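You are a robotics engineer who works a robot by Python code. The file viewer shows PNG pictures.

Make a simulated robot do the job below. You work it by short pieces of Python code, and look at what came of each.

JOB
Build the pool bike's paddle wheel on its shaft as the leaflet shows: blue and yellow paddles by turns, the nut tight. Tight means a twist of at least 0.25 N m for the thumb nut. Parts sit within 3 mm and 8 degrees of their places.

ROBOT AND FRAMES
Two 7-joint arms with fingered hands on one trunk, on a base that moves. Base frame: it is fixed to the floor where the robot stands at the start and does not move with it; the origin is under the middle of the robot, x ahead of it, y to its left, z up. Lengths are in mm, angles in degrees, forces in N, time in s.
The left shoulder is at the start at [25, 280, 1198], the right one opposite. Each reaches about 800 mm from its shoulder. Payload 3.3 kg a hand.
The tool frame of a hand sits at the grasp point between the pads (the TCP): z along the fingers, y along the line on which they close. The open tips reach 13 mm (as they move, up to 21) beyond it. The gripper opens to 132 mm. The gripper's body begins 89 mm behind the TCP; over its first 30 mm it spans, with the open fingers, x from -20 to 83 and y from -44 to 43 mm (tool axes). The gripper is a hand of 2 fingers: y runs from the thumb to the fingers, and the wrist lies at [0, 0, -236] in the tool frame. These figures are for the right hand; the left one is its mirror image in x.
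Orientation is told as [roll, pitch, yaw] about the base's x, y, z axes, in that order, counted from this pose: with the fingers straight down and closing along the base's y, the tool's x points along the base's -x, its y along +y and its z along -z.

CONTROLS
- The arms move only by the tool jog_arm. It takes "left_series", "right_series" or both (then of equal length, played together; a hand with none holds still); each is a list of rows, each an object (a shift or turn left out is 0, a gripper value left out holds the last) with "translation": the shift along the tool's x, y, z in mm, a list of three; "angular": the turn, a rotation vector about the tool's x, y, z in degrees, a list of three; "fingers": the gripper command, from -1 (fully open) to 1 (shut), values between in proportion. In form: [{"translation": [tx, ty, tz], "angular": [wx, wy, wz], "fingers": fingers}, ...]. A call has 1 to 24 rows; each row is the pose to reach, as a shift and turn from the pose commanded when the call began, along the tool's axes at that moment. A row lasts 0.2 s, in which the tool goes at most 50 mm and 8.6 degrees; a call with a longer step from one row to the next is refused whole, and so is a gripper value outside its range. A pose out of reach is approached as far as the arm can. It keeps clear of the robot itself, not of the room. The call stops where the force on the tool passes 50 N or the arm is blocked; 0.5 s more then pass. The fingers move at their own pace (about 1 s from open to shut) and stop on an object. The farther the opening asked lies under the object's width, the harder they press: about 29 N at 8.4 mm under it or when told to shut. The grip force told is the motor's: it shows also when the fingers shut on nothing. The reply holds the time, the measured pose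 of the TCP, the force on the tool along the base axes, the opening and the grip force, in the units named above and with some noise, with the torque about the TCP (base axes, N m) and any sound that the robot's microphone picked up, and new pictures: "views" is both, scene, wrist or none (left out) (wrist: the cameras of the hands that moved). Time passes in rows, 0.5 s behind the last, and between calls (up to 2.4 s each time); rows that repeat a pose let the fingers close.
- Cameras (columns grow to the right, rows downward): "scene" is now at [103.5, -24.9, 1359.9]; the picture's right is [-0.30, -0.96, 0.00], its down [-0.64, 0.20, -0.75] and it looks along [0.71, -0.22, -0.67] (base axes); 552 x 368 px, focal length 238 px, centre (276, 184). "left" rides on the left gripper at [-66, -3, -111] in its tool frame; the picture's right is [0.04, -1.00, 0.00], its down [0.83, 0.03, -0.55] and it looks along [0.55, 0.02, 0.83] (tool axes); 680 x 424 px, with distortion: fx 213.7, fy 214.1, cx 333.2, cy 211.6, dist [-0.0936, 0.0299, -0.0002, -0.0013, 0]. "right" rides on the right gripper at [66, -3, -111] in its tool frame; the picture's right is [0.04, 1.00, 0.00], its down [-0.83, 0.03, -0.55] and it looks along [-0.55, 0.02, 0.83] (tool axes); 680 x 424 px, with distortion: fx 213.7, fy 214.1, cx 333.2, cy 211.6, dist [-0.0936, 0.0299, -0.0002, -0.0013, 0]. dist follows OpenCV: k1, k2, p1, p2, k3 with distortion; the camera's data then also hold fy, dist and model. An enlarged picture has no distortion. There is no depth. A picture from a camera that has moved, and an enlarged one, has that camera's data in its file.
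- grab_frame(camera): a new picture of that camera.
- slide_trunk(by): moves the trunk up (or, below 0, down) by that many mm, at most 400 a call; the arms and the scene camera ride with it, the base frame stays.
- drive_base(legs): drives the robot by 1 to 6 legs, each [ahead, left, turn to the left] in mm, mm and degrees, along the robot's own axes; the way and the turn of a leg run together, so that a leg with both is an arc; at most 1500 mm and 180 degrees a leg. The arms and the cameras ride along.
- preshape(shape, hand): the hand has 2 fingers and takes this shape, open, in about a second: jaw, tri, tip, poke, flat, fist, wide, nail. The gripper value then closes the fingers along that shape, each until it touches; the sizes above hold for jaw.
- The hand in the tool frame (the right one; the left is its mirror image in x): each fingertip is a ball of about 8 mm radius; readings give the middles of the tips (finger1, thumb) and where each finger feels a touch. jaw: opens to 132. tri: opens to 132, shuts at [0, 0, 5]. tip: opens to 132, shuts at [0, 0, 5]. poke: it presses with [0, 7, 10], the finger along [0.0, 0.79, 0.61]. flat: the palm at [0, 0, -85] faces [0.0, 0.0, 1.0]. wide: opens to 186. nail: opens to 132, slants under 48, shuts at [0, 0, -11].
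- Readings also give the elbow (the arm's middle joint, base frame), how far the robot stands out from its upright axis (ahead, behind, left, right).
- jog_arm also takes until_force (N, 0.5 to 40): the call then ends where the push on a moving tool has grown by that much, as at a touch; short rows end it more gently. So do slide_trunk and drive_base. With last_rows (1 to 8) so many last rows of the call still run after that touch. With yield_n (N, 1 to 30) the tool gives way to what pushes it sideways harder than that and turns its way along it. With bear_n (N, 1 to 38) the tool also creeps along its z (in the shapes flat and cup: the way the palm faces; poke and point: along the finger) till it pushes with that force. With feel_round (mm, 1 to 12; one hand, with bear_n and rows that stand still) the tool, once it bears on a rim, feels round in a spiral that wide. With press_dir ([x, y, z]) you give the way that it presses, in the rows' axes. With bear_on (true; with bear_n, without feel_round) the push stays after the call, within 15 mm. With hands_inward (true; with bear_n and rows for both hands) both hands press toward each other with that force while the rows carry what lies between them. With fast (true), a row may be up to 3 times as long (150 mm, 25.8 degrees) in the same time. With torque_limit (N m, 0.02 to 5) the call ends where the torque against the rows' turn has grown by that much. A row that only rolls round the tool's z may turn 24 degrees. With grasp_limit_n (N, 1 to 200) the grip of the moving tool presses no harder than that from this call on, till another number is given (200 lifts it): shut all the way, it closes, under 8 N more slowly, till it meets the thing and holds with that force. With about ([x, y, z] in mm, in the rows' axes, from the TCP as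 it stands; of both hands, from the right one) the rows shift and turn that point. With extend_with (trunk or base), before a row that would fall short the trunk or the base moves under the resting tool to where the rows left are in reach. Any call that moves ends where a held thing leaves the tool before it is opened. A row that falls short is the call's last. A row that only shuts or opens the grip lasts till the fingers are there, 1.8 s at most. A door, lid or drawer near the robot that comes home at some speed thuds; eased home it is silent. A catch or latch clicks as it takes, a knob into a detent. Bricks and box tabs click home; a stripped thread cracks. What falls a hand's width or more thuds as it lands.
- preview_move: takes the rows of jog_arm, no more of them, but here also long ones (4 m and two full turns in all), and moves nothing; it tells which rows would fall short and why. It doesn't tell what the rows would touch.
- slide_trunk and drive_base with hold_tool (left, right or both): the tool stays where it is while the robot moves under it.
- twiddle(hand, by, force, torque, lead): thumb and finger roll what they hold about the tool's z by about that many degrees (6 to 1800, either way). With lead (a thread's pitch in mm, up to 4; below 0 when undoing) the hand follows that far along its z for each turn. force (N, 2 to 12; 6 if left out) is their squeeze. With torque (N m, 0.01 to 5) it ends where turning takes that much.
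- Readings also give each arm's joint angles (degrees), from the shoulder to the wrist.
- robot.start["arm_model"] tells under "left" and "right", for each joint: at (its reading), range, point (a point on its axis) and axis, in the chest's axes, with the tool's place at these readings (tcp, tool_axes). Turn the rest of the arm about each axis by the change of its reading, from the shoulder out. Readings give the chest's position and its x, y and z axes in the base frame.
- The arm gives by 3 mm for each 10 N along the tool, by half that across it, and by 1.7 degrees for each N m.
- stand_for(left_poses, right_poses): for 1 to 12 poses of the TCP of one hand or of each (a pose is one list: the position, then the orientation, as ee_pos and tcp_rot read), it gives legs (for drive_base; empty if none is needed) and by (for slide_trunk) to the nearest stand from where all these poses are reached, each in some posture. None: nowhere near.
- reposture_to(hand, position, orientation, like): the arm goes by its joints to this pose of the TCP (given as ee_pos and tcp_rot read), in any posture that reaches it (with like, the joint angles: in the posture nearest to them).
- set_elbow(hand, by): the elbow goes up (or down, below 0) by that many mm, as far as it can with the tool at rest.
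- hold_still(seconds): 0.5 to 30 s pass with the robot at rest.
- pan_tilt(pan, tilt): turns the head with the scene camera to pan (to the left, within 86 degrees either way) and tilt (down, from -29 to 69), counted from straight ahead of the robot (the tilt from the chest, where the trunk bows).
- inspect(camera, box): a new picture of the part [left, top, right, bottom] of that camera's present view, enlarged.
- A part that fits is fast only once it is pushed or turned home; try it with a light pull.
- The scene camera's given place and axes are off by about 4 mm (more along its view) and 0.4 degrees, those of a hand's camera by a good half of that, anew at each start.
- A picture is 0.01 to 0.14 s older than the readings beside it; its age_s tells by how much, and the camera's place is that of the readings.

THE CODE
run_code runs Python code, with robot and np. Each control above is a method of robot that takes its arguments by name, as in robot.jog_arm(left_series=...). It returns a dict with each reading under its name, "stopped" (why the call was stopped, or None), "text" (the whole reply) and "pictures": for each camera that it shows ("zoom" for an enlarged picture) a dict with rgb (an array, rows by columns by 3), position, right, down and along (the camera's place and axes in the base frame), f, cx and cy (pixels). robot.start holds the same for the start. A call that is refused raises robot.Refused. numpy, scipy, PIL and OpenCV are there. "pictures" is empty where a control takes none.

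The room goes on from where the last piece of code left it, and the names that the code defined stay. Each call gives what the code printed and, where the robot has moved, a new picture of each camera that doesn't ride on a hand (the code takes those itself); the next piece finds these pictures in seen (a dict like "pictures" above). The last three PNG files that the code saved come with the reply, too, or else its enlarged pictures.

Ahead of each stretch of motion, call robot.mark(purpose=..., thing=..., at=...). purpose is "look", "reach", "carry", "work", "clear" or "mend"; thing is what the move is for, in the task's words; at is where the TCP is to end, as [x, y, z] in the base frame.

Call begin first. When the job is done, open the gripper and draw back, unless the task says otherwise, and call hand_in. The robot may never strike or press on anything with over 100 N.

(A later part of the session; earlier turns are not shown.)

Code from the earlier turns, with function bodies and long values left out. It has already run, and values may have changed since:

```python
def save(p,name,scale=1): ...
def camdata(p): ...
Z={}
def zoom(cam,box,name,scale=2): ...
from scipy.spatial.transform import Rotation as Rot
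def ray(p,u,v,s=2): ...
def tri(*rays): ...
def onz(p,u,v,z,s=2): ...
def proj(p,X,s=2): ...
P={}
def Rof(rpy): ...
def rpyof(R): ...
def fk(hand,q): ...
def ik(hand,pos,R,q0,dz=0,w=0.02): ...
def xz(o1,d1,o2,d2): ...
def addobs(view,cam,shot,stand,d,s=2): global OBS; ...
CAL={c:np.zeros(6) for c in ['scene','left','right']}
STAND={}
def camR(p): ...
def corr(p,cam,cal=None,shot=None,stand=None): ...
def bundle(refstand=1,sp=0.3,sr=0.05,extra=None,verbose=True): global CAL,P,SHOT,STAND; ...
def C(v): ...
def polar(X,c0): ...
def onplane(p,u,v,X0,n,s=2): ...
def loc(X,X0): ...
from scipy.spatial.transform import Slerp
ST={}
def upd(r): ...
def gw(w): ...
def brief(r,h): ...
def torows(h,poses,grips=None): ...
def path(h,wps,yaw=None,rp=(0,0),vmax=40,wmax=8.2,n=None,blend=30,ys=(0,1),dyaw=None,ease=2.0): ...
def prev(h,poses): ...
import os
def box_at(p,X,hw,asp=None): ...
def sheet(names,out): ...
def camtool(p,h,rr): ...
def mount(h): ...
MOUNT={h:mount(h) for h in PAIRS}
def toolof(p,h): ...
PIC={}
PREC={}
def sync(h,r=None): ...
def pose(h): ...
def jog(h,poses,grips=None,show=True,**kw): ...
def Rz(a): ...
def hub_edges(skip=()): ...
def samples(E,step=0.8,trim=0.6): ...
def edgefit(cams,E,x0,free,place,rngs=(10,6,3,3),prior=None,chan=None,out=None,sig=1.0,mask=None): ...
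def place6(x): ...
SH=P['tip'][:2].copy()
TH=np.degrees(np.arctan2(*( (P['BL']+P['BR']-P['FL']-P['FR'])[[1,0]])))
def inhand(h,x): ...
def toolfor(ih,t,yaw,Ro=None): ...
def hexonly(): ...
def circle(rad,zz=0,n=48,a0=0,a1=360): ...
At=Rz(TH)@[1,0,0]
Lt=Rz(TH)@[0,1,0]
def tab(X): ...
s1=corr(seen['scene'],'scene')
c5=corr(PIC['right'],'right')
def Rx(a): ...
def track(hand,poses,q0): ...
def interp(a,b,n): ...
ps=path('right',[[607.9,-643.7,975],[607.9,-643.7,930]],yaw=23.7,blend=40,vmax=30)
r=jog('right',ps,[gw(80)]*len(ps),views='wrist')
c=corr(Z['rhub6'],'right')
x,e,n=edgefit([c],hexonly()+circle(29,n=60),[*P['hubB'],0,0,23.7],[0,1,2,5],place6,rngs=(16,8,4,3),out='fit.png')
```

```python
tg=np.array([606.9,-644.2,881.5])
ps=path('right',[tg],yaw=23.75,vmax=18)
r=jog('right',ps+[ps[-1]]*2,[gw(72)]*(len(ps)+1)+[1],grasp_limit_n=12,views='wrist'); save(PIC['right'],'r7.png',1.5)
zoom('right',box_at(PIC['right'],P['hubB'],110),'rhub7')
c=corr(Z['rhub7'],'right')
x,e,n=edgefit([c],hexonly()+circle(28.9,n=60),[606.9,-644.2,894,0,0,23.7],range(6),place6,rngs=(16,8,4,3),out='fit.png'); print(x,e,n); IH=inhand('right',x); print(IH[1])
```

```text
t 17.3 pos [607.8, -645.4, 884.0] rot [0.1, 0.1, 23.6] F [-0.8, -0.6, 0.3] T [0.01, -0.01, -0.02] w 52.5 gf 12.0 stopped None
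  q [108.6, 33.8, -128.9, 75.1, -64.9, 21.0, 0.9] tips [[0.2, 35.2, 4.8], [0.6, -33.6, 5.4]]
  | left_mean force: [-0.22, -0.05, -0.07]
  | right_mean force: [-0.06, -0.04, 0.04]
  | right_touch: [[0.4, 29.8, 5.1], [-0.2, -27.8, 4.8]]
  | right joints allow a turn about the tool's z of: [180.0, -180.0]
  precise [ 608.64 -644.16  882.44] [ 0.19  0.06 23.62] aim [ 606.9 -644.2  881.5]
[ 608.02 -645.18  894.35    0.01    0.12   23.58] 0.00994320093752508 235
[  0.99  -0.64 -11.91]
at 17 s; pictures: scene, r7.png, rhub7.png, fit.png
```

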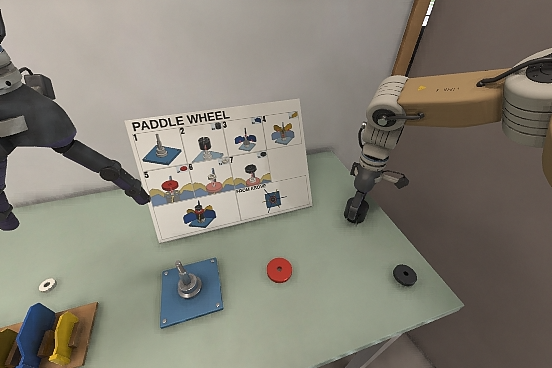

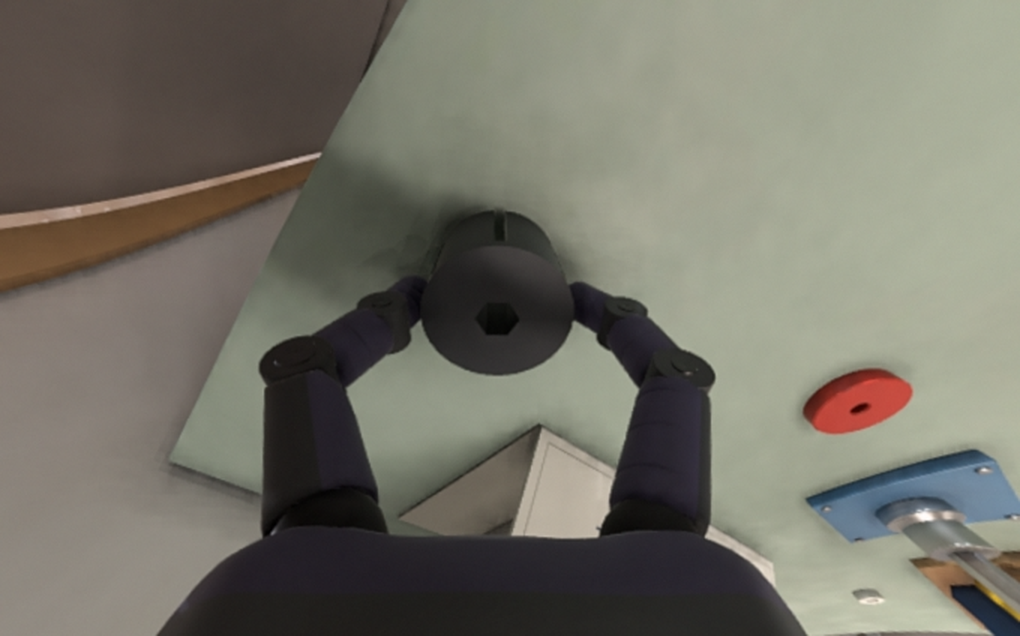

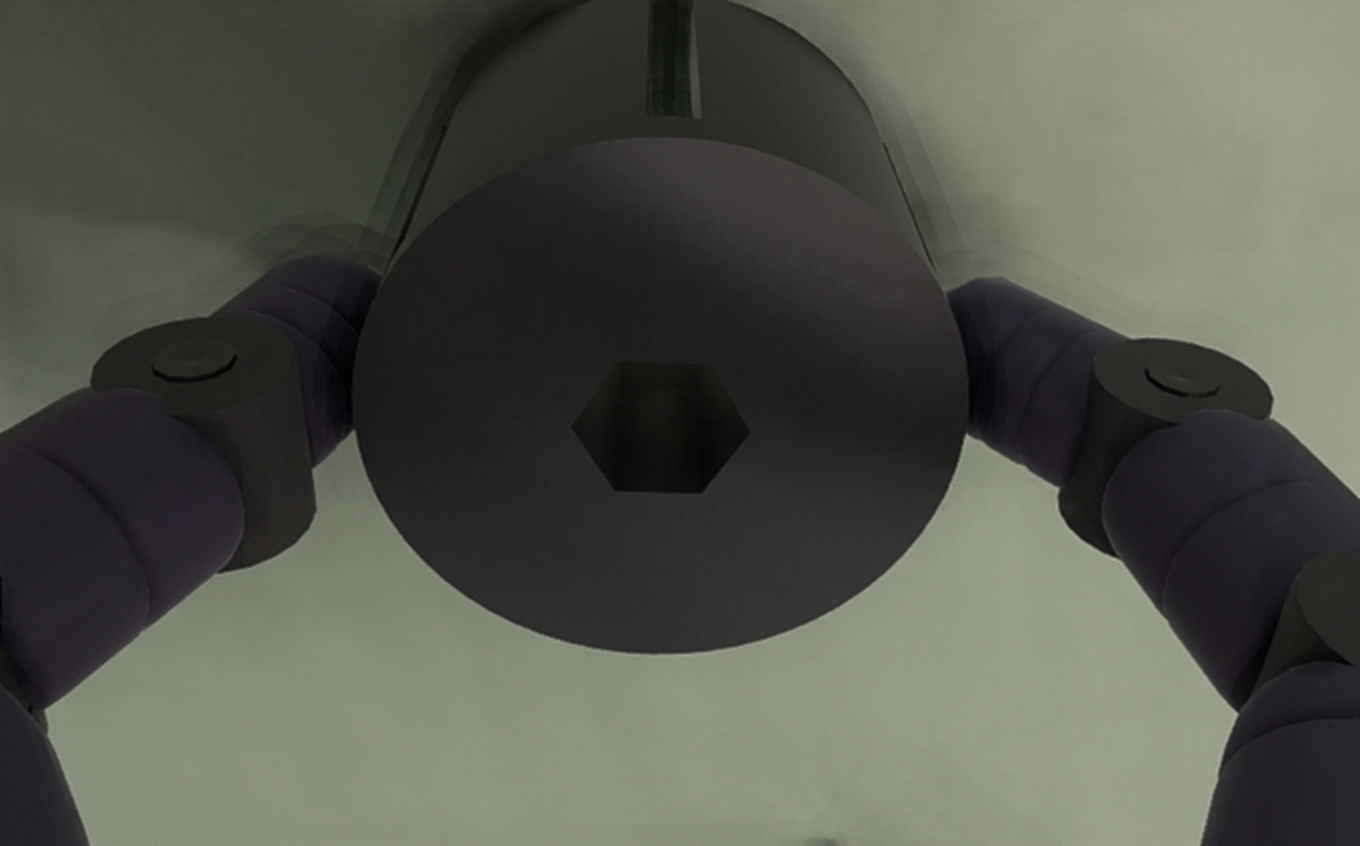

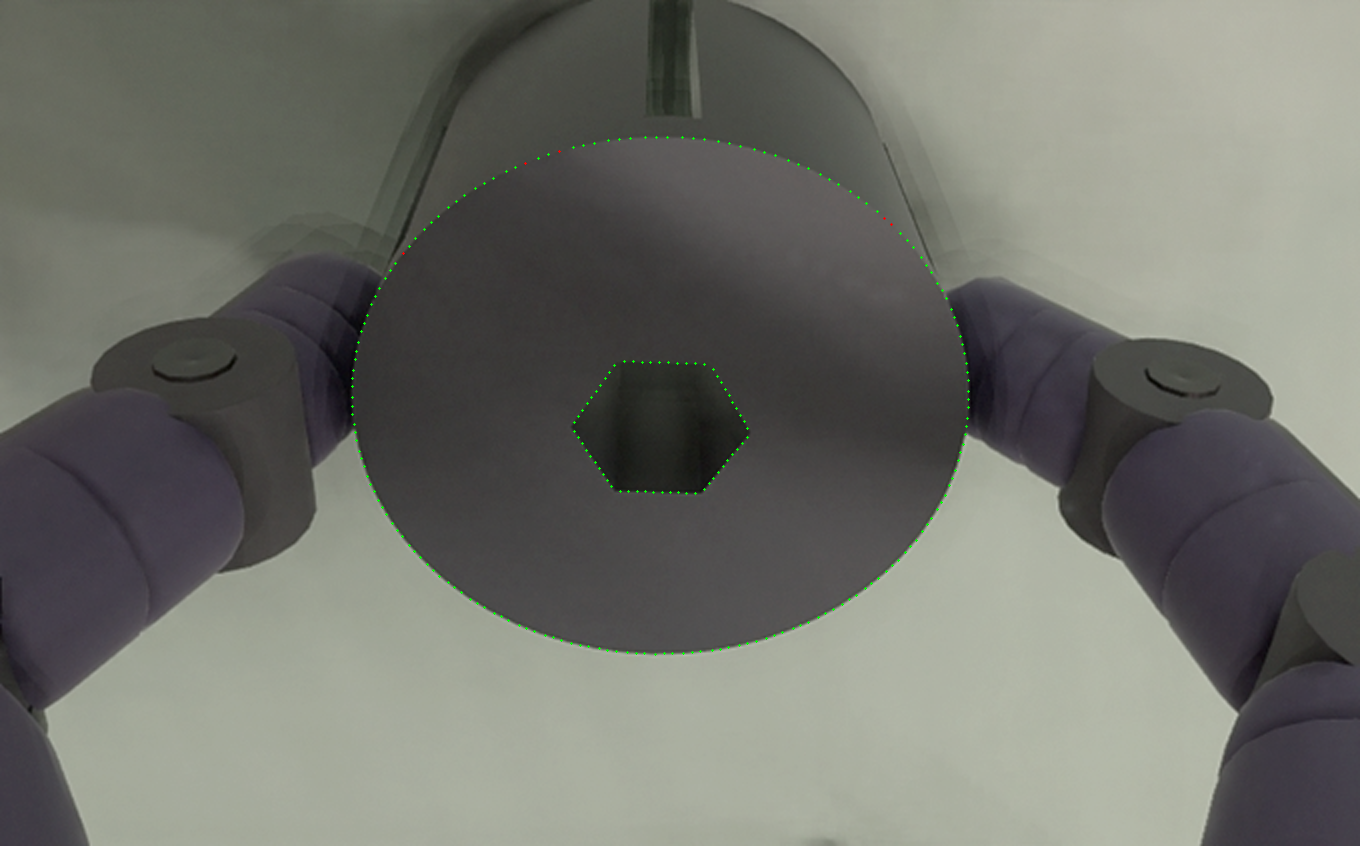

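```python
BEL={h:(PREC[h][0].copy(),PREC[h][1].copy()) for h in PREC}
BEL['right']=((PREC['right'][0]+np.array(ST['right_ee_pos'])+tg)/3,PREC['right'][1])
def pose(h): return BEL[h][0].copy(),BEL[h][1].copy()
def measured(h):
    p,R=PREC[h]; R2=Rof(ST[h+'_tcp_rot'])
    return (p+np.array(ST[h+'_ee_pos']))/2,Rot.from_matrix([R,R2]).mean().as_matrix()
def believe(h,aim=None,g=0.35):
    p,R=measured(h)
    if aim is not None and np.linalg.norm(p-aim[0])<3.5:
        p=np.array(aim[0])+g*(p-aim[0]); R=Rot.from_matrix([aim[1],R]).mean(weights=[1-g,g]).as_matrix()
    BEL[h]=(p,R)
def hc(z,h):
    """picture of hand h, placed at the believed tool pose and corrected"""
    p,R=BEL[h]; Rs,t=MOUNT[h]; Rc=R@Rs; q=dict(z); q.update(position=p+R@t,right=Rc[:,0],down=Rc[:,1],along=Rc[:,2]); return corr(q,h)
def jog2(moves,show=True,**kw):
    """moves: {hand:(poses,grips)}"""
    r=upd(robot.jog_arm(**{h+'_series':torows(h,ps,g) for h,(ps,g) in moves.items()},**kw))
    for h,(ps,g) in moves.items():
        sync(h,r); free=r['stopped'] is None and not any(k in kw for k in('bear_n','yield_n','feel_round'))
        believe(h,ps[-1] if free else None)
        if show: brief(r,h); print('  cam',PREC[h][0],'believed',BEL[h][0],rpyof(BEL[h][1]),'aim',np.array(ps[-1][0]))
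    return r
def jog(h,poses,grips=None,show=True,**kw): return jog2({h:(poses,grips)},show,**kw)
def hzoom(h,X,hw,name,asp=None,scale=2):
    zoom(h,box_at(hc(PIC[h],h),X,hw,asp),name,scale); return hc(Z[name],h)
def obj(h,ih): p,R=pose(h); return p+R@ih[1],R@ih[0]
def x6(t,R): return [*t,*Rot.from_matrix(R).as_euler('xyz',degrees=True)]
def fit_rel(cams,E,t,R,free=range(6),**kw):
    pl_=lambda x:(R@Rot.from_rotvec(np.radians(x[3:6])).as_matrix(),np.array(t)+R@x[:3])
    x,e,n=edgefit(cams,E,np.zeros(6),free,pl_,**kw); Rn,tn=pl_(x); return tn,Rn,x,e,n
def ihof(h,t,R): p,Rt=pose(h); return Rt.T@R,Rt.T@(t-p)
p0,R0_=pose('right')
r=jog('right',path('right',[p0+[0,0,25]],vmax=9))
t,R=obj('right',IH); c=hzoom('right',t,110,'tmp'); os.remove('tmp.png')
t,R,x,e,n=fit_rel([c],hexonly()+circle(28.9,n=60),t,R,rngs=(16,8,4,3),out='fit.png'); print(x,e,n); IH=ihof('right',t,R); print(IH[1])
```

```text
t 18.9 pos [607.9, -644.7, 906.7] rot [-0.3, 0.1, 23.6] F [0.8, 0.4, -2.5] T [0.0, 0.03, 0.01] w 52.4 gf 11.8 stopped None
  q [111.9, 33.9, -128.3, 76.3, -67.8, 21.9, 0.9] tips [[0.2, 35.2, 4.8], [0.6, -33.6, 5.4]]
  | right_touch: [[0.3, 29.0, 5.1], [0.2, -28.3, 4.8]]
  | right joints allow a turn about the tool's z of: [180.0, -180.0]
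  cam [ 609.86 -644.99  907.65] believed [ 608.17 -644.68  907.48] [-0.13  0.04 23.6 ] aim [ 607.78 -644.59  907.65]
[-0.04 -0.06 -0.01  0.04 -0.04 -0.01] 0.020131698082271516 236
[  1.03  -0.7  -11.9 ]
at 19 s; pictures: scene, fit.png
```

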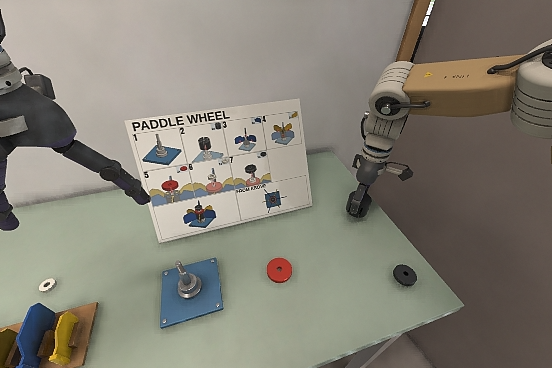

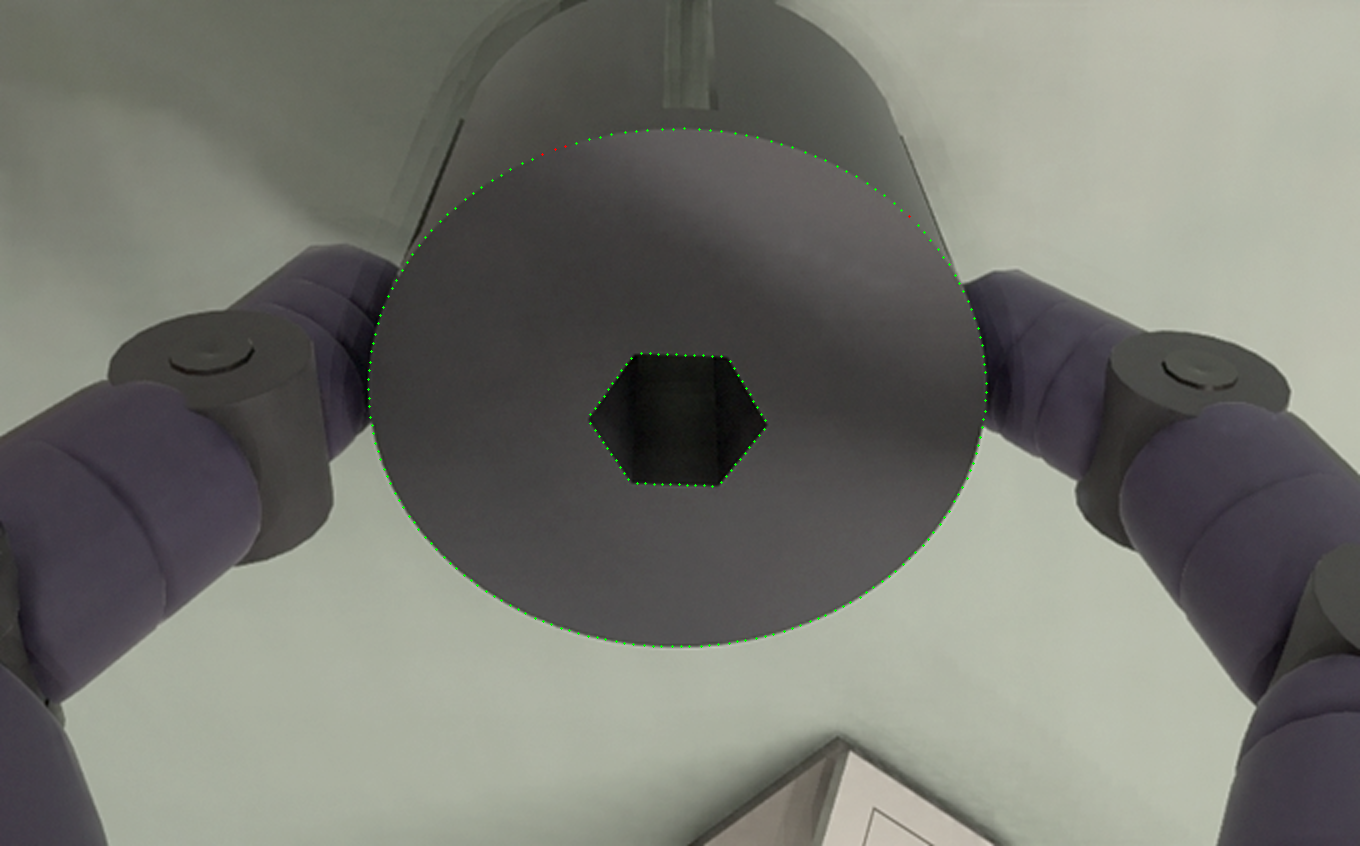

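```python
believe('left')
def rob(a,l,zz):
    x_,y_,hd=ST['robot x, y, heading']; return np.array([x_,y_,0])+Rz(hd)@[a,l,zz]
HD=ST['robot x, y, heading'][2]
def path6(h,wps,Rend,n,blend=60,rs=(0,1)):
    base=path(h,wps,n=n,blend=blend,ease=2.5); R0_=pose(h)[1]; sl=Slerp([0,1],Rot.from_matrix([R0_,Rend]))
    v=np.minimum(1,np.minimum(np.arange(n)+.6,n-np.arange(n)-.4)/2.5); u=np.cumsum(v)/v.sum(); f=np.clip((u-rs[0])/(rs[1]-rs[0]),0,1)
    return [(p,sl(fi).as_matrix()) for (p,_),fi in zip(base,f)]
RR=Rz(HD)@Rx(90)@Rof([0,0,30]); RL=Rz(HD)@Rx(-90)@Rof([0,0,30])
pR=rob(380,-30,1075); face=pR+RR@(IH[1]+[0,0,45]); pL=face+RL@[0,0,9-50]
p0,_=pose('right')
psR=path6('right',[[p0[0],p0[1]+20,1020],pR],RR,20,blend=110,rs=(0.1,1)); psL=path6('left',[pL],RL,20)
print(max(np.linalg.norm(a[0]-b[0]) for a,b in zip(psR[:-1],psR[1:])))
print(robot.preview_move(right_series=torows('right',psR),left_series=torows('left',psL))['text'])
```

```text
24.20036010521869
every row is in reach
left fingertips at the last pose, as now bent (base frame): [[603.0, -218.0, 1011.0], [674.0, -239.0, 1140.0]]
right fingertips at the last pose, as now bent (base frame): [[602.0, -285.0, 1104.0], [636.0, -295.0, 1045.0]]
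at 19 s; pictures: scene
```

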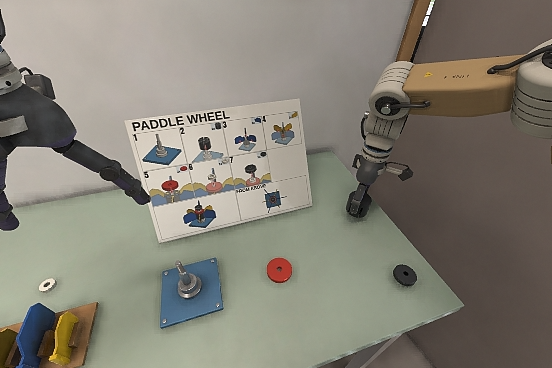

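```python
sync('left'); sc=robot.grab_frame(camera='scene')['pictures']['scene']
zoom('left',box_at(corr(PIC['left'],'left'),[*SH,885],75),'lshaft2'); zoom('scene',box_at(corr(sc,'scene'),[*SH,880],60),'shaft2')
robot.mark(purpose='mend',thing='hub',at=[float(v) for v in pR])
r=jog2({'right':(psR,None),'left':(psL,[gw(84)]*20)},views='wrist')
save(PIC['left'],'l3.png',1.5)
```

```text
t 24.1 pos [618.8, -294.1, 1073.8] rot [89.6, -30.3, -16.3] F [0.8, -0.1, -0.8] T [-0.02, 0.01, 0.0] w 52.4 gf 11.6 stopped None
  q [66.6, 49.6, -81.4, 109.9, -6.8, 29.7, 37.9] tips [[-0.5, 34.0, 4.9], [0.6, -33.6, 5.4]]
  | right_touch: [[-0.5, 28.7, 4.7], [0.2, -29.3, 5.4]]
  | left joints allow a turn about the tool's z of: [100.0, -260.0]
  | right joints allow a turn about the tool's z of: [140.0, -220.0]
  cam [ 617.12 -293.88 1072.84] believed [ 619.29 -295.   1074.41] [ 89.84 -30.09 -16.62] aim [ 620.01 -295.55 1075.  ]
t 24.1 pos [640.0, -223.3, 1074.2] rot [-90.0, 30.2, -16.9] F [0.4, -0.1, 0.7] T [-0.02, 0.05, -0.01] w 82.0 gf 0.0 stopped None
  q [68.7, 51.8, -84.5, 109.5, -4.1, 32.7, -80.6] tips [[-0.6, 49.8, 4.9], [-0.1, -51.1, 4.2]]
  | right_touch: [[-0.5, 28.7, 4.7], [0.2, -29.3, 5.4]]
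  | left joints allow a turn about the tool's z of: [100.0, -260.0]
  | right joints allow a turn about the tool's z of: [140.0, -220.0]
  cam [ 639.04 -224.19 1074.17] believed [ 640.42 -224.21 1073.99] [-89.99  30.1  -16.81] aim [ 640.91 -224.46 1073.88]
at 24 s; pictures: scene, lshaft2.png, shaft2.png, l3.png
```

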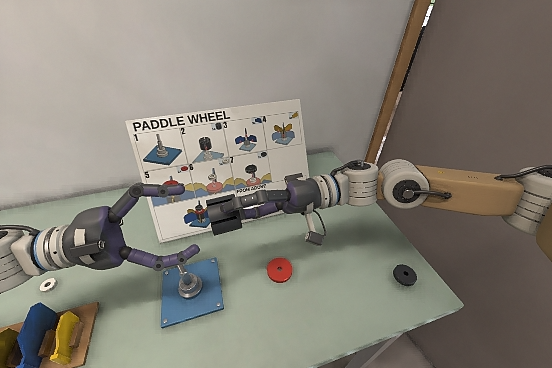

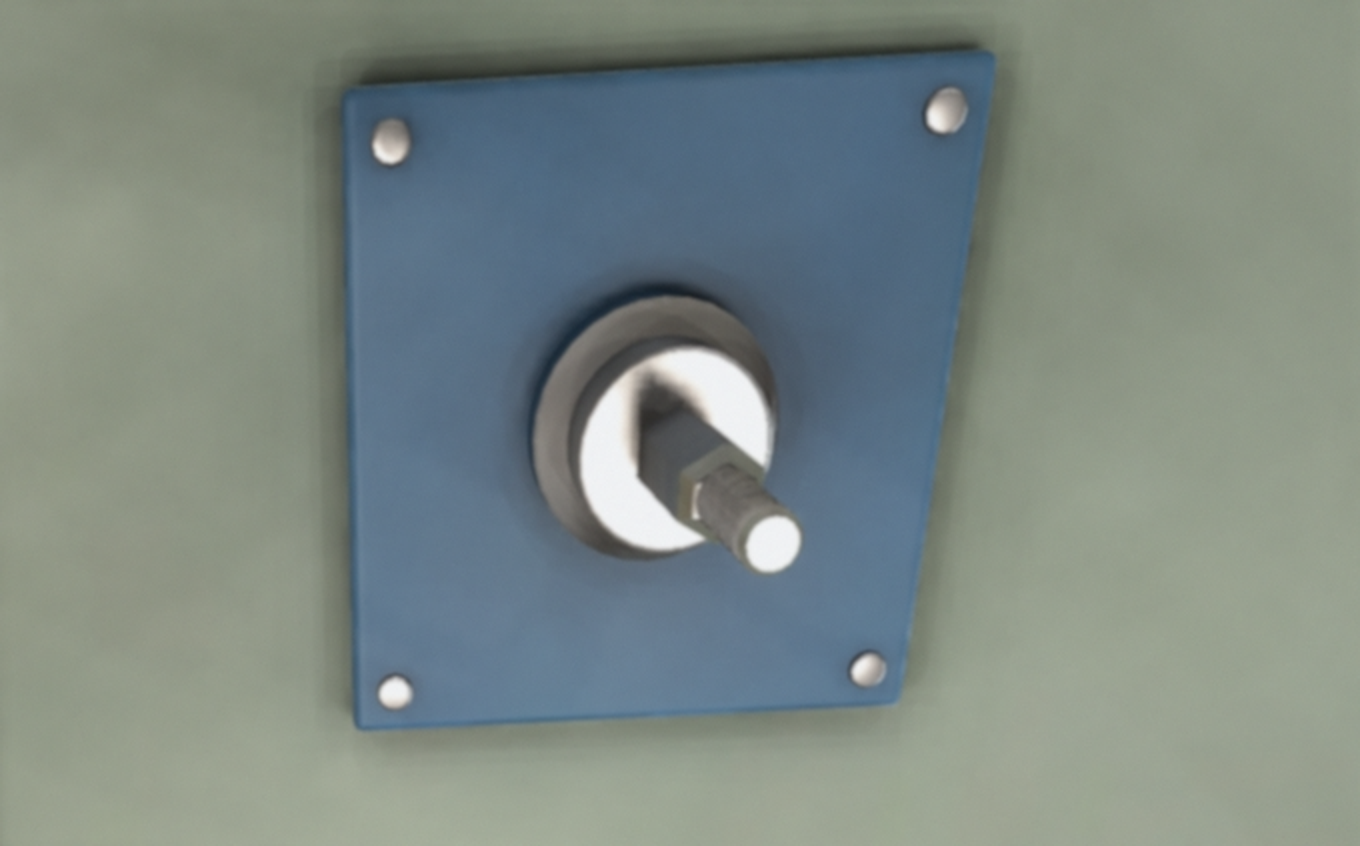

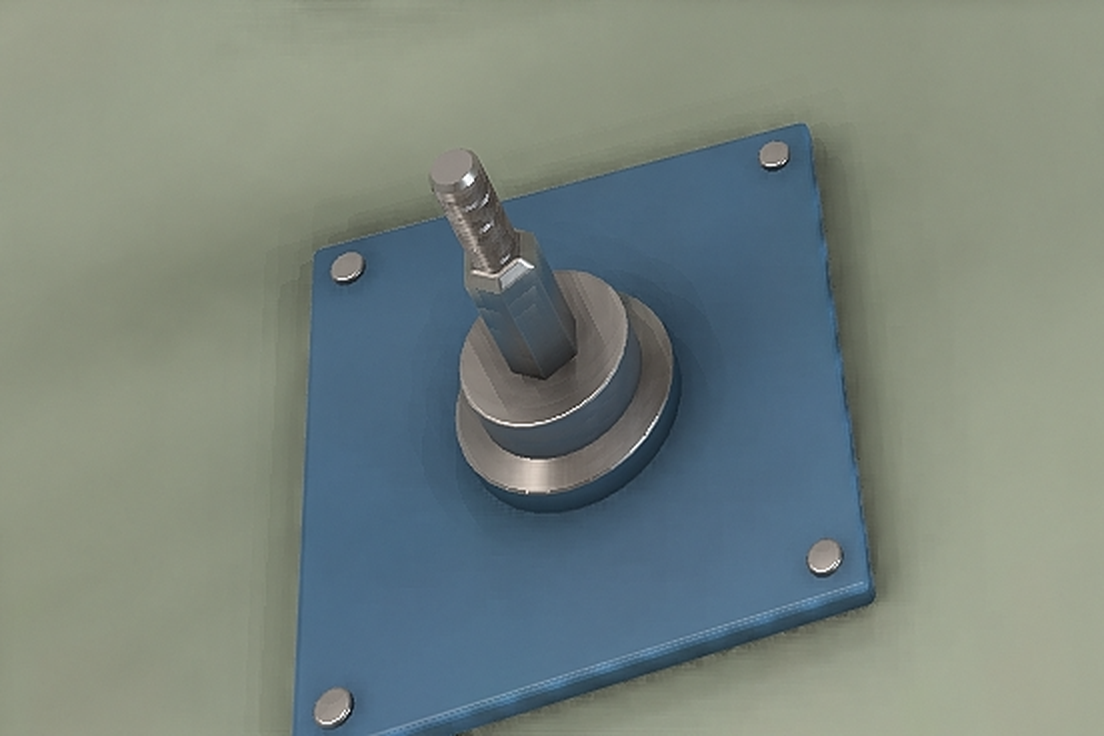

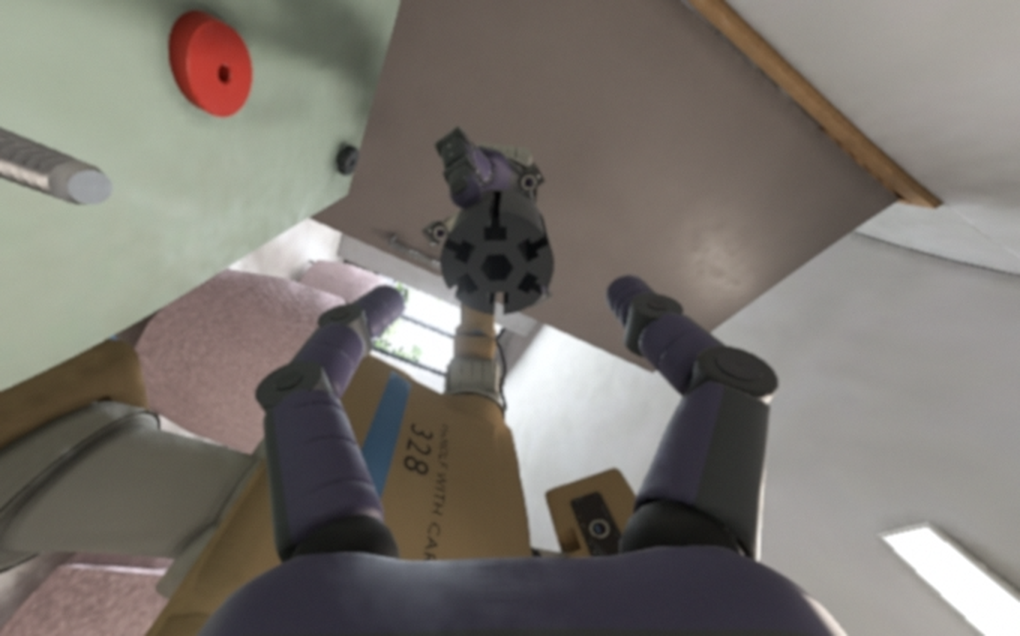

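```python
addobs('lshaft2','left','l2',2,dict(BL=(391,142),BR=(947,110),FL=(395,692),FR=(868,669),tip=(772,543),collar=(677,448)))
addobs('shaft2','scene','s2',2,dict(BL=(347,266),BR=(774,154),FL=(333,706),FR=(825,555),tip=(454,166),collar=(545,348)))
t,R=obj('right',IH); c=hzoom('right',t,110,'tmp'); os.remove('tmp.png')
t,R,x,e,n=fit_rel([c],hexonly()+circle(28.9,n=60),t,R,rngs=(16,8,4,3)); print('right view',x,e,n); IH=ihof('right',t,R)
tf=t+R@[0,0,-45]; Rf=R@Rx(180)
c=hzoom('left',tf,75,'tmp'); os.remove('tmp.png')
tf2,Rf2,x,e,n=fit_rel([c],hub_edges(),tf,Rf,rngs=(20,12,8,4,3),out='fit.png',sig=1.5); print('left view',x,e,n)
ih=ihof('left',tf2,Rf2); print(ih[1],Rot.from_matrix(ih[0]).as_euler('xyz',degrees=True))
zoom('left',[0,80,120,160],'ltip3'); zoom('left',[90,0,210,85],'lcap3')
```

```text
right view [ 0.15 -0.24 -0.41 -0.03  1.76  0.13] 0.03191051569590249 240
left view [-0.9  -2.66  0.3   0.15 -0.49 -0.02] 0.23675936587413166 351
[ 2.98  1.58 40.13] [ 179.92    2.46 -119.72]
at 24 s; pictures: fit.png, ltip3.png, lcap3.png
```

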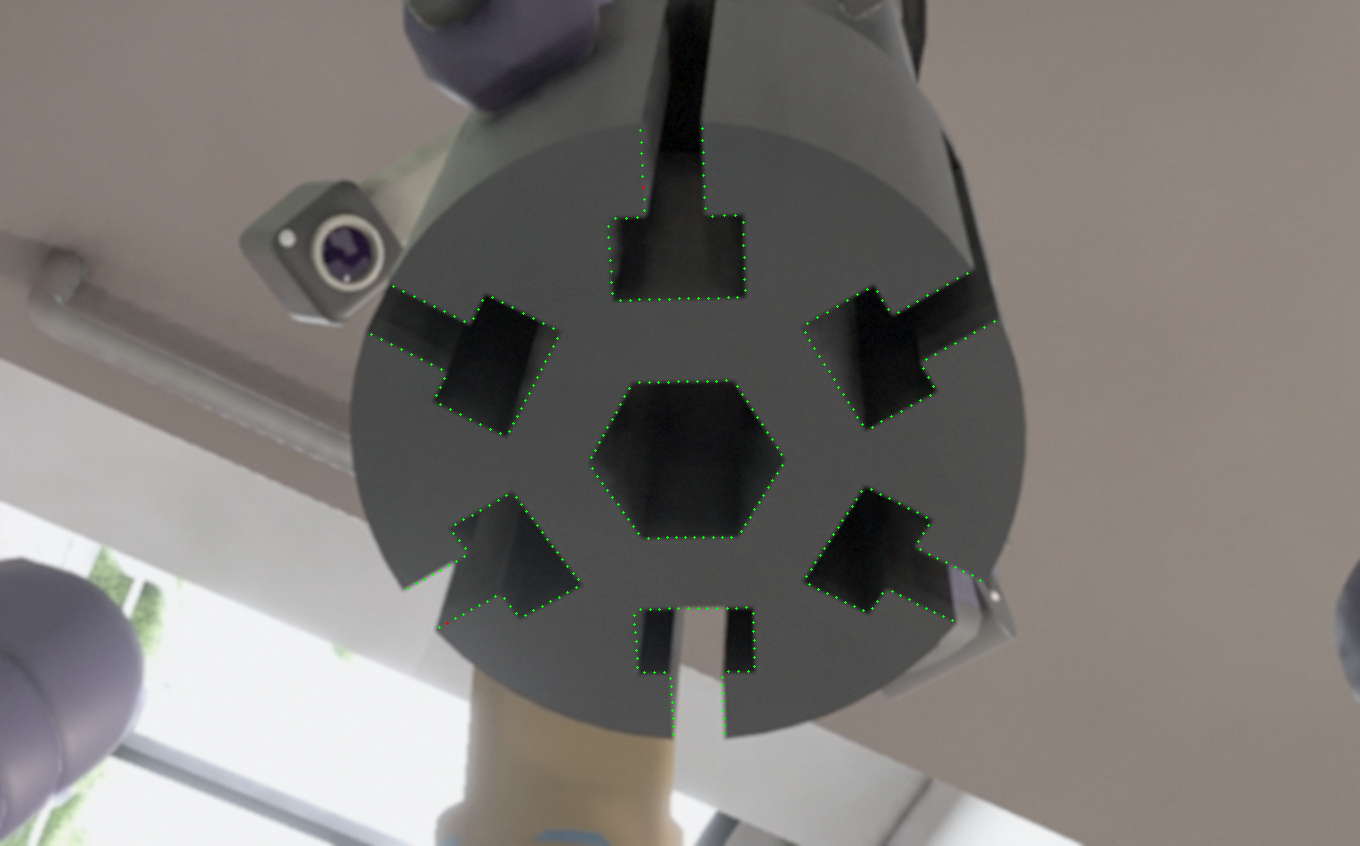

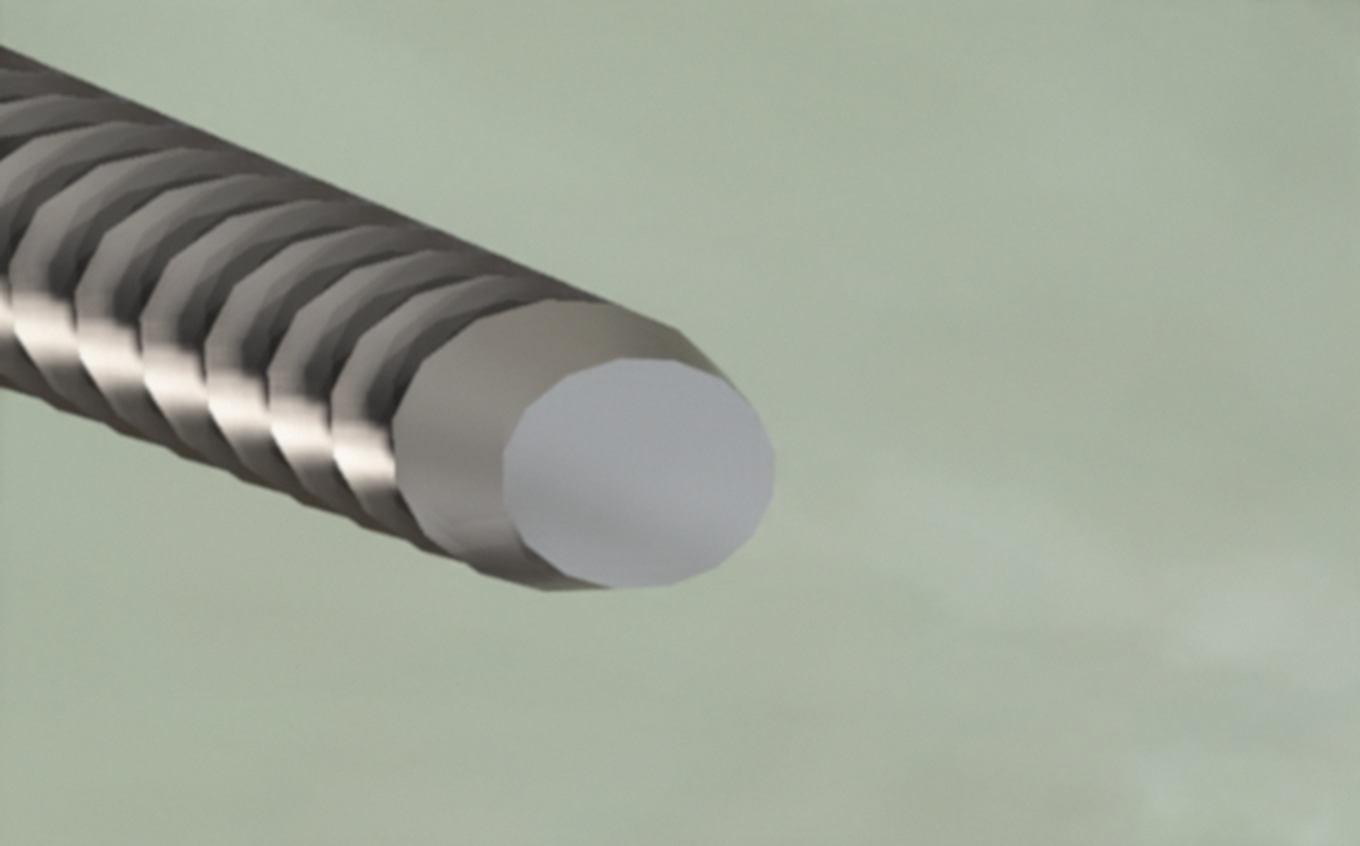

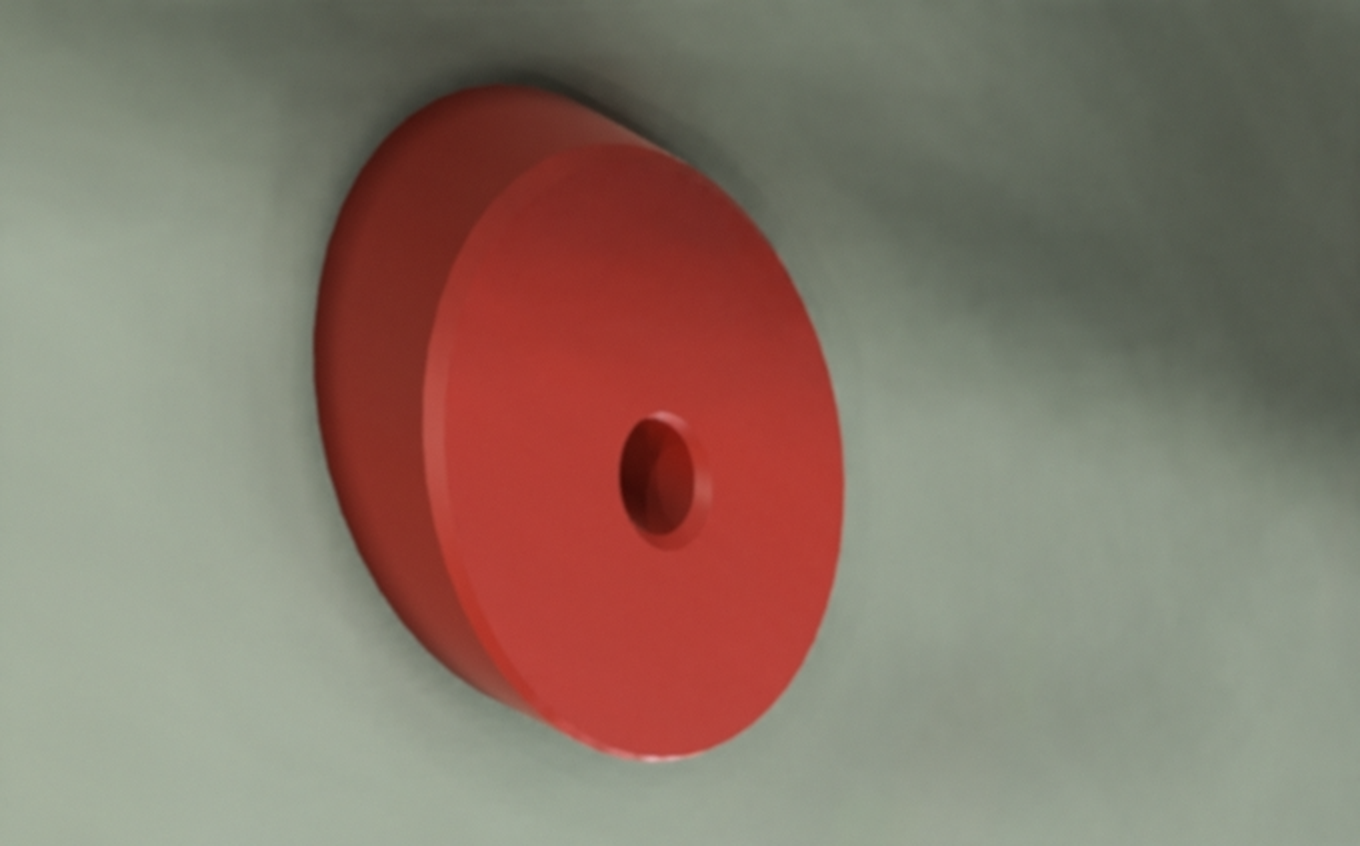

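```python
def tip_arcs(h,tips,rho,span=75):
    cam=MOUNT[h][1]; E=[]
    for T in tips:
        T=np.array(T,float); v=T-cam; d=np.linalg.norm(v); v/=d
        a=np.array([0,-np.sign(T[1])*0.7,0.7]); a-=v*(a@v); a/=np.linalg.norm(a); b=np.cross(v,a)
        cc=cam+(T-cam)*(1-rho**2/d**2); rr=rho*np.sqrt(1-rho**2/d**2)
        A=np.radians(np.linspace(-span,span,13)); Q=cc+rr*(np.cos(A)[:,None]*a+np.sin(A)[:,None]*b); E+=list(zip(Q[:-1],Q[1:]))
    return E
def tipcheck(h,name,tips=None):
    tips=np.array(ST[h+'_fingertips']) if tips is None else tips
    p,R=pose(h); c=hzoom(h,p+R@[0,0,5],min(160,(tips[0][1]+16)*1.75),name); os.remove(name+'.png')
    for rho in (7.5,8,8.5):
        t,Rn,x,e,n=fit_rel([c],tip_arcs(h,tips,rho),p,R,free=[0,1,2],rngs=(10,6,3,2),out='fit.png' if rho==8 else None); print(rho,x[:3],e,n)
addobs('ltip3','left','l3',2,dict(tip=(639,472))); addobs('lcap3','left','l3',2,dict(cap=(666,480)))
bundle(sp=0.7,sr=0.1)
tipcheck('left','ltips',np.array([[0,50,5],[0,-50.5,4.7]]))
```

```text
cost 25.383978705132478 135
BL [ 715.29 -156.26  861.73] [1.38 1.11 1.05]
BR [ 686.94 -254.08  861.7 ] [1.35 1.1  1.04]
FL [ 617.59 -128.08  861.67] [1.39 1.13 1.05]
FR [ 589.28 -225.77  861.69] [1.37 1.12 1.05]
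cap [ 585.62 -373.68  859.91] [1.38 1.19 1.09]
collar [ 652.32 -191.12  889.67] [1.36 1.1  1.04]
h3 [682.04 162.04 897.25] [1.57 1.49 1.26]
h4 [668.88 117.92 897.47] [1.54 1.41 1.22]
h5 [656.21  73.92 897.57] [1.51 1.32 1.19]
h6 [643.28  29.77 897.85] [1.48 1.26 1.16]
hub [ 623.72 -510.84  895.24] [1.41 1.36 1.25]
hubB [ 607.76 -643.26  894.94] [1.7  3.07 2.9 ]
nut [ 418.54 -594.87  872.04] [1.58 1.65 1.46]
rBR [731.84 -21.12 857.57] [1.48 1.21 1.24]
rFR [627.29   8.47 857.03] [1.5  1.26 1.26]
tip [ 652.28 -191.03  965.18] [1.35 1.09 0.9 ]
wash [831.83  64.98 858.33] [1.6  1.36 1.46]
scene [-2.65 -3.72 -0.17  0.04  0.04 -0.36] [1.36 1.3  1.63 0.11 0.11 0.1 ]
left [-0.6  -1.08  1.35  0.02 -0.02  0.03] [1.11 1.36 0.84 0.09 0.1  0.09]
right [ 0.04 -0.88 -2.03  0.2   0.16  0.02] [1.19 1.11 1.28 0.09 0.08 0.1 ]
{0: array([-0.34, -0.77,  0.  ]), 2: array([ 1.09,  0.98, -0.02])}
{'l1': [-0.27, -0.08, 0.01, -0.03, -0.06, 0.0], 'l2': [-0.08, 0.37, 0.04, 0.04, 0.03, -0.01], 'l3': [0.41, -0.36, -0.2, -0.02, 0.0, -0.01], 'r0': [0.05, -0.07, -0.02, -0.03, -0.01, -0.01], 'r1': [-0.19, -0.05, 0.19, 0.06, 0.04, -0.06], 'r2': [-0.46, 0.6, 0.17, 0.06, 0.02, 0.09], 'r5': [0.38, -0.4, -0.33, -0.02, -0.0, 0.01], 's0': [-0.07, 0.03, 0.07, -0.01, 0.0, 0.01], 's1': [0.51, -0.05, 0.1, 0.01, -0.03, -0.01], 's2': [-0.26, 0.05, -0.04, -0.02, 0.04, 0.02]}
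{'shaft': 1.0, 'rshaft': 0.8, 'shaft1': 1.9, 'rshaft1': 1.3, 'lshaft1': 2.2, 'hub0': 0.6, 'hub1': 0.1, 'rhub1': 0.3, 'rack2': 1.6, 'rrack': 1.9, 'lrack1': 2.8, 'rack1': 1.5, 'rhub2': 0.0, 'rcap2': 0.3, 'rplate2': 0.7, 'rcap1': 1.5, 'rnut1': 0.1, 'cap1': 1.7, 'nut1': 0.5, 'cap': 1.2, 'nut': 0.8, 'rcap': 0.8, 'rshaft5': 0.8, 'rhub5': 0.2, 'hub5': 1.3, 'lshaft2': 2.4, 'shaft2': 1.9, 'ltip3': 0.1, 'lcap3': 0.1}
7.5 [ 1.63 -1.35  1.59] 0.2336021660107216 48
8 [ 1.   -1.35  0.02] 0.2987643444307528 47
8.5 [ 0.48 -1.37 -1.51] 0.25748017252787014 48
at 24 s; pictures: fit.png
```

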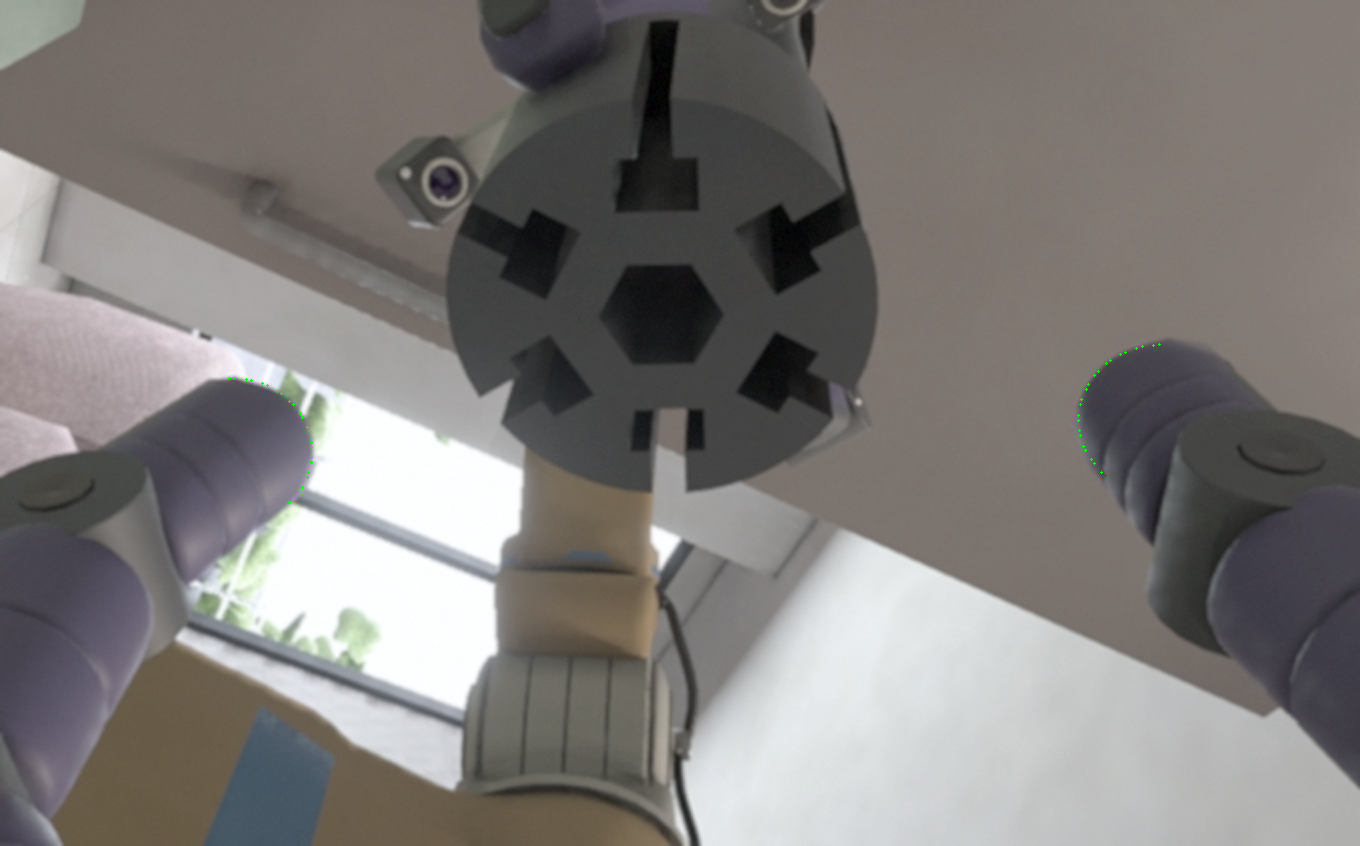

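```python
TIPC=[]
def cam2tool(h,Xc,cal): 
    Rs,t=MOUNT[h]; c=cal[h]; return t+Rs@(c[:3]+Rot.from_rotvec(np.radians(c[3:])).as_matrix()@Xc)
def tool2cam(h,Xt):
    Rs,t=MOUNT[h]; c=CAL[h]; return Rot.from_rotvec(np.radians(c[3:])).as_matrix().T@(Rs.T@(Xt-t)-c[:3])
TIPC.append(('left',tool2cam('left',np.array([1.0,-1.6,4.87])),np.array([0,-0.25,4.85])))
def extra(pts,cal): return np.concatenate([(cam2tool(h,Xc,cal)-Xt)/[.5,.5,1.] for h,Xc,Xt in TIPC])
bundle(sp=0.7,sr=0.1,extra=extra,verbose=False); print(CAL,STAND,P['tip'])
c=hc(Z['tmp'],'left')
tf2,Rf2,x,e,n=fit_rel([c],hub_edges(),tf2,Rf2,rngs=(20,12,8,4,3),sig=1.5); ih=ihof('left',tf2,Rf2); print(ih[1],Rot.from_matrix(ih[0]).as_euler('xyz',degrees=True),e)
ih0=(Rot.from_euler('xyz',[180,0,-120],degrees=True).as_matrix(),np.array([0,-0.2,-10.]))
pt,Rt=toolfor(ih0,tf2,None,Rf2); print(pt,rpyof(Rt))
robot.mark(purpose='mend',thing='hub',at=[float(v) for v in pt])
ps=path6('left',[pt],Rt,5,rs=(0,0.6))
r=jog('left',ps+[ps[-1]]*2,[gw(74)]*6+[1],grasp_limit_n=12,views='wrist'); brief(r,'right')
t,R=obj('left',ih0); c=hzoom('left',t,110,'tmp'); os.remove('tmp.png')
t,R,x,e,n=fit_rel([c],hub_edges(),t,R,rngs=(20,12,8,4,3),out='fit.png',sig=1.5); print(x,e,n); IHL=ihof('left',t,R); print(IHL[1])
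sc=robot.grab_frame(camera='scene')['pictures']['scene']; zoom('scene',box_at(sc,t,55),'pass')
```

```text
{'scene': array([-3.36, -3.67, -0.09,  0.05,  0.05, -0.32]), 'left': array([-1.75, -1.78,  0.9 ,  0.03, -0.02,  0.07]), 'right': array([ 0.33, -0.67, -1.63,  0.19,  0.15,  0.05])} {0: array([-0.42, -0.56,  0.01]), 2: array([0.86, 0.83, 0.  ])} [ 653.07 -190.55  964.71]
[ 1.99  3.19 39.98] [ 179.79    2.43 -119.65] 0.23991906933993554
[ 623.02 -271.16 1072.29] [-91.6   29.76 -15.62]
t 26.9 pos [621.3, -270.9, 1074.3] rot [-91.4, 29.7, -15.8] F [-0.8, -1.3, 0.6] T [0.01, -0.03, 0.02] w 53.3 gf 12.0 stopped None
  q [68.0, 44.8, -86.3, 111.1, -1.1, 22.7, -81.7] tips [[-0.2, 33.1, 5.2], [-0.3, -35.0, 3.7]]
  | left_mean force: [-0.02, -0.03, -0.05]
  | left_touch: [[0.2, 28.2, 5.3], [-0.3, -29.6, 4.3]]
  | right_mean force: [0.05, 0.14, -1.11]
  | right_touch: [[-0.5, 29.5, 4.5], [0.3, -28.9, 5.2]]
  | left joints allow a turn about the tool's z of: [100.0, -270.0]
  cam [ 621.34 -269.73 1072.95] believed [ 622.42 -270.86 1072.76] [-91.5   29.75 -15.65] aim [ 623.02 -271.16 1072.29]
t 26.9 pos [617.8, -294.8, 1073.9] rot [89.6, -30.3, -16.3] F [1.2, 0.3, -1.7] T [0.0, -0.01, -0.03] w 52.4 gf 12.4 stopped None
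  q [66.8, 49.5, -81.3, 110.0, -6.9, 29.7, 38.1] tips [[-0.5, 34.0, 4.9], [0.6, -33.6, 5.4]]
  | left_mean force: [-0.02, -0.03, -0.05]
  | left_touch: [[0.2, 28.2, 5.3], [-0.3, -29.6, 4.3]]
  | right_mean force: [0.05, 0.14, -1.11]
  | right_touch: [[-0.5, 29.5, 4.5], [0.3, -28.9, 5.2]]
  | left joints allow a turn about the tool's z of: [100.0, -270.0]
[ 1.33  1.04 -0.25 -0.   -0.23  0.14] 0.24646109927255994 351
[-1.56 -0.83 -9.75]
at 27 s; pictures: scene, fit.png, pass.png
```

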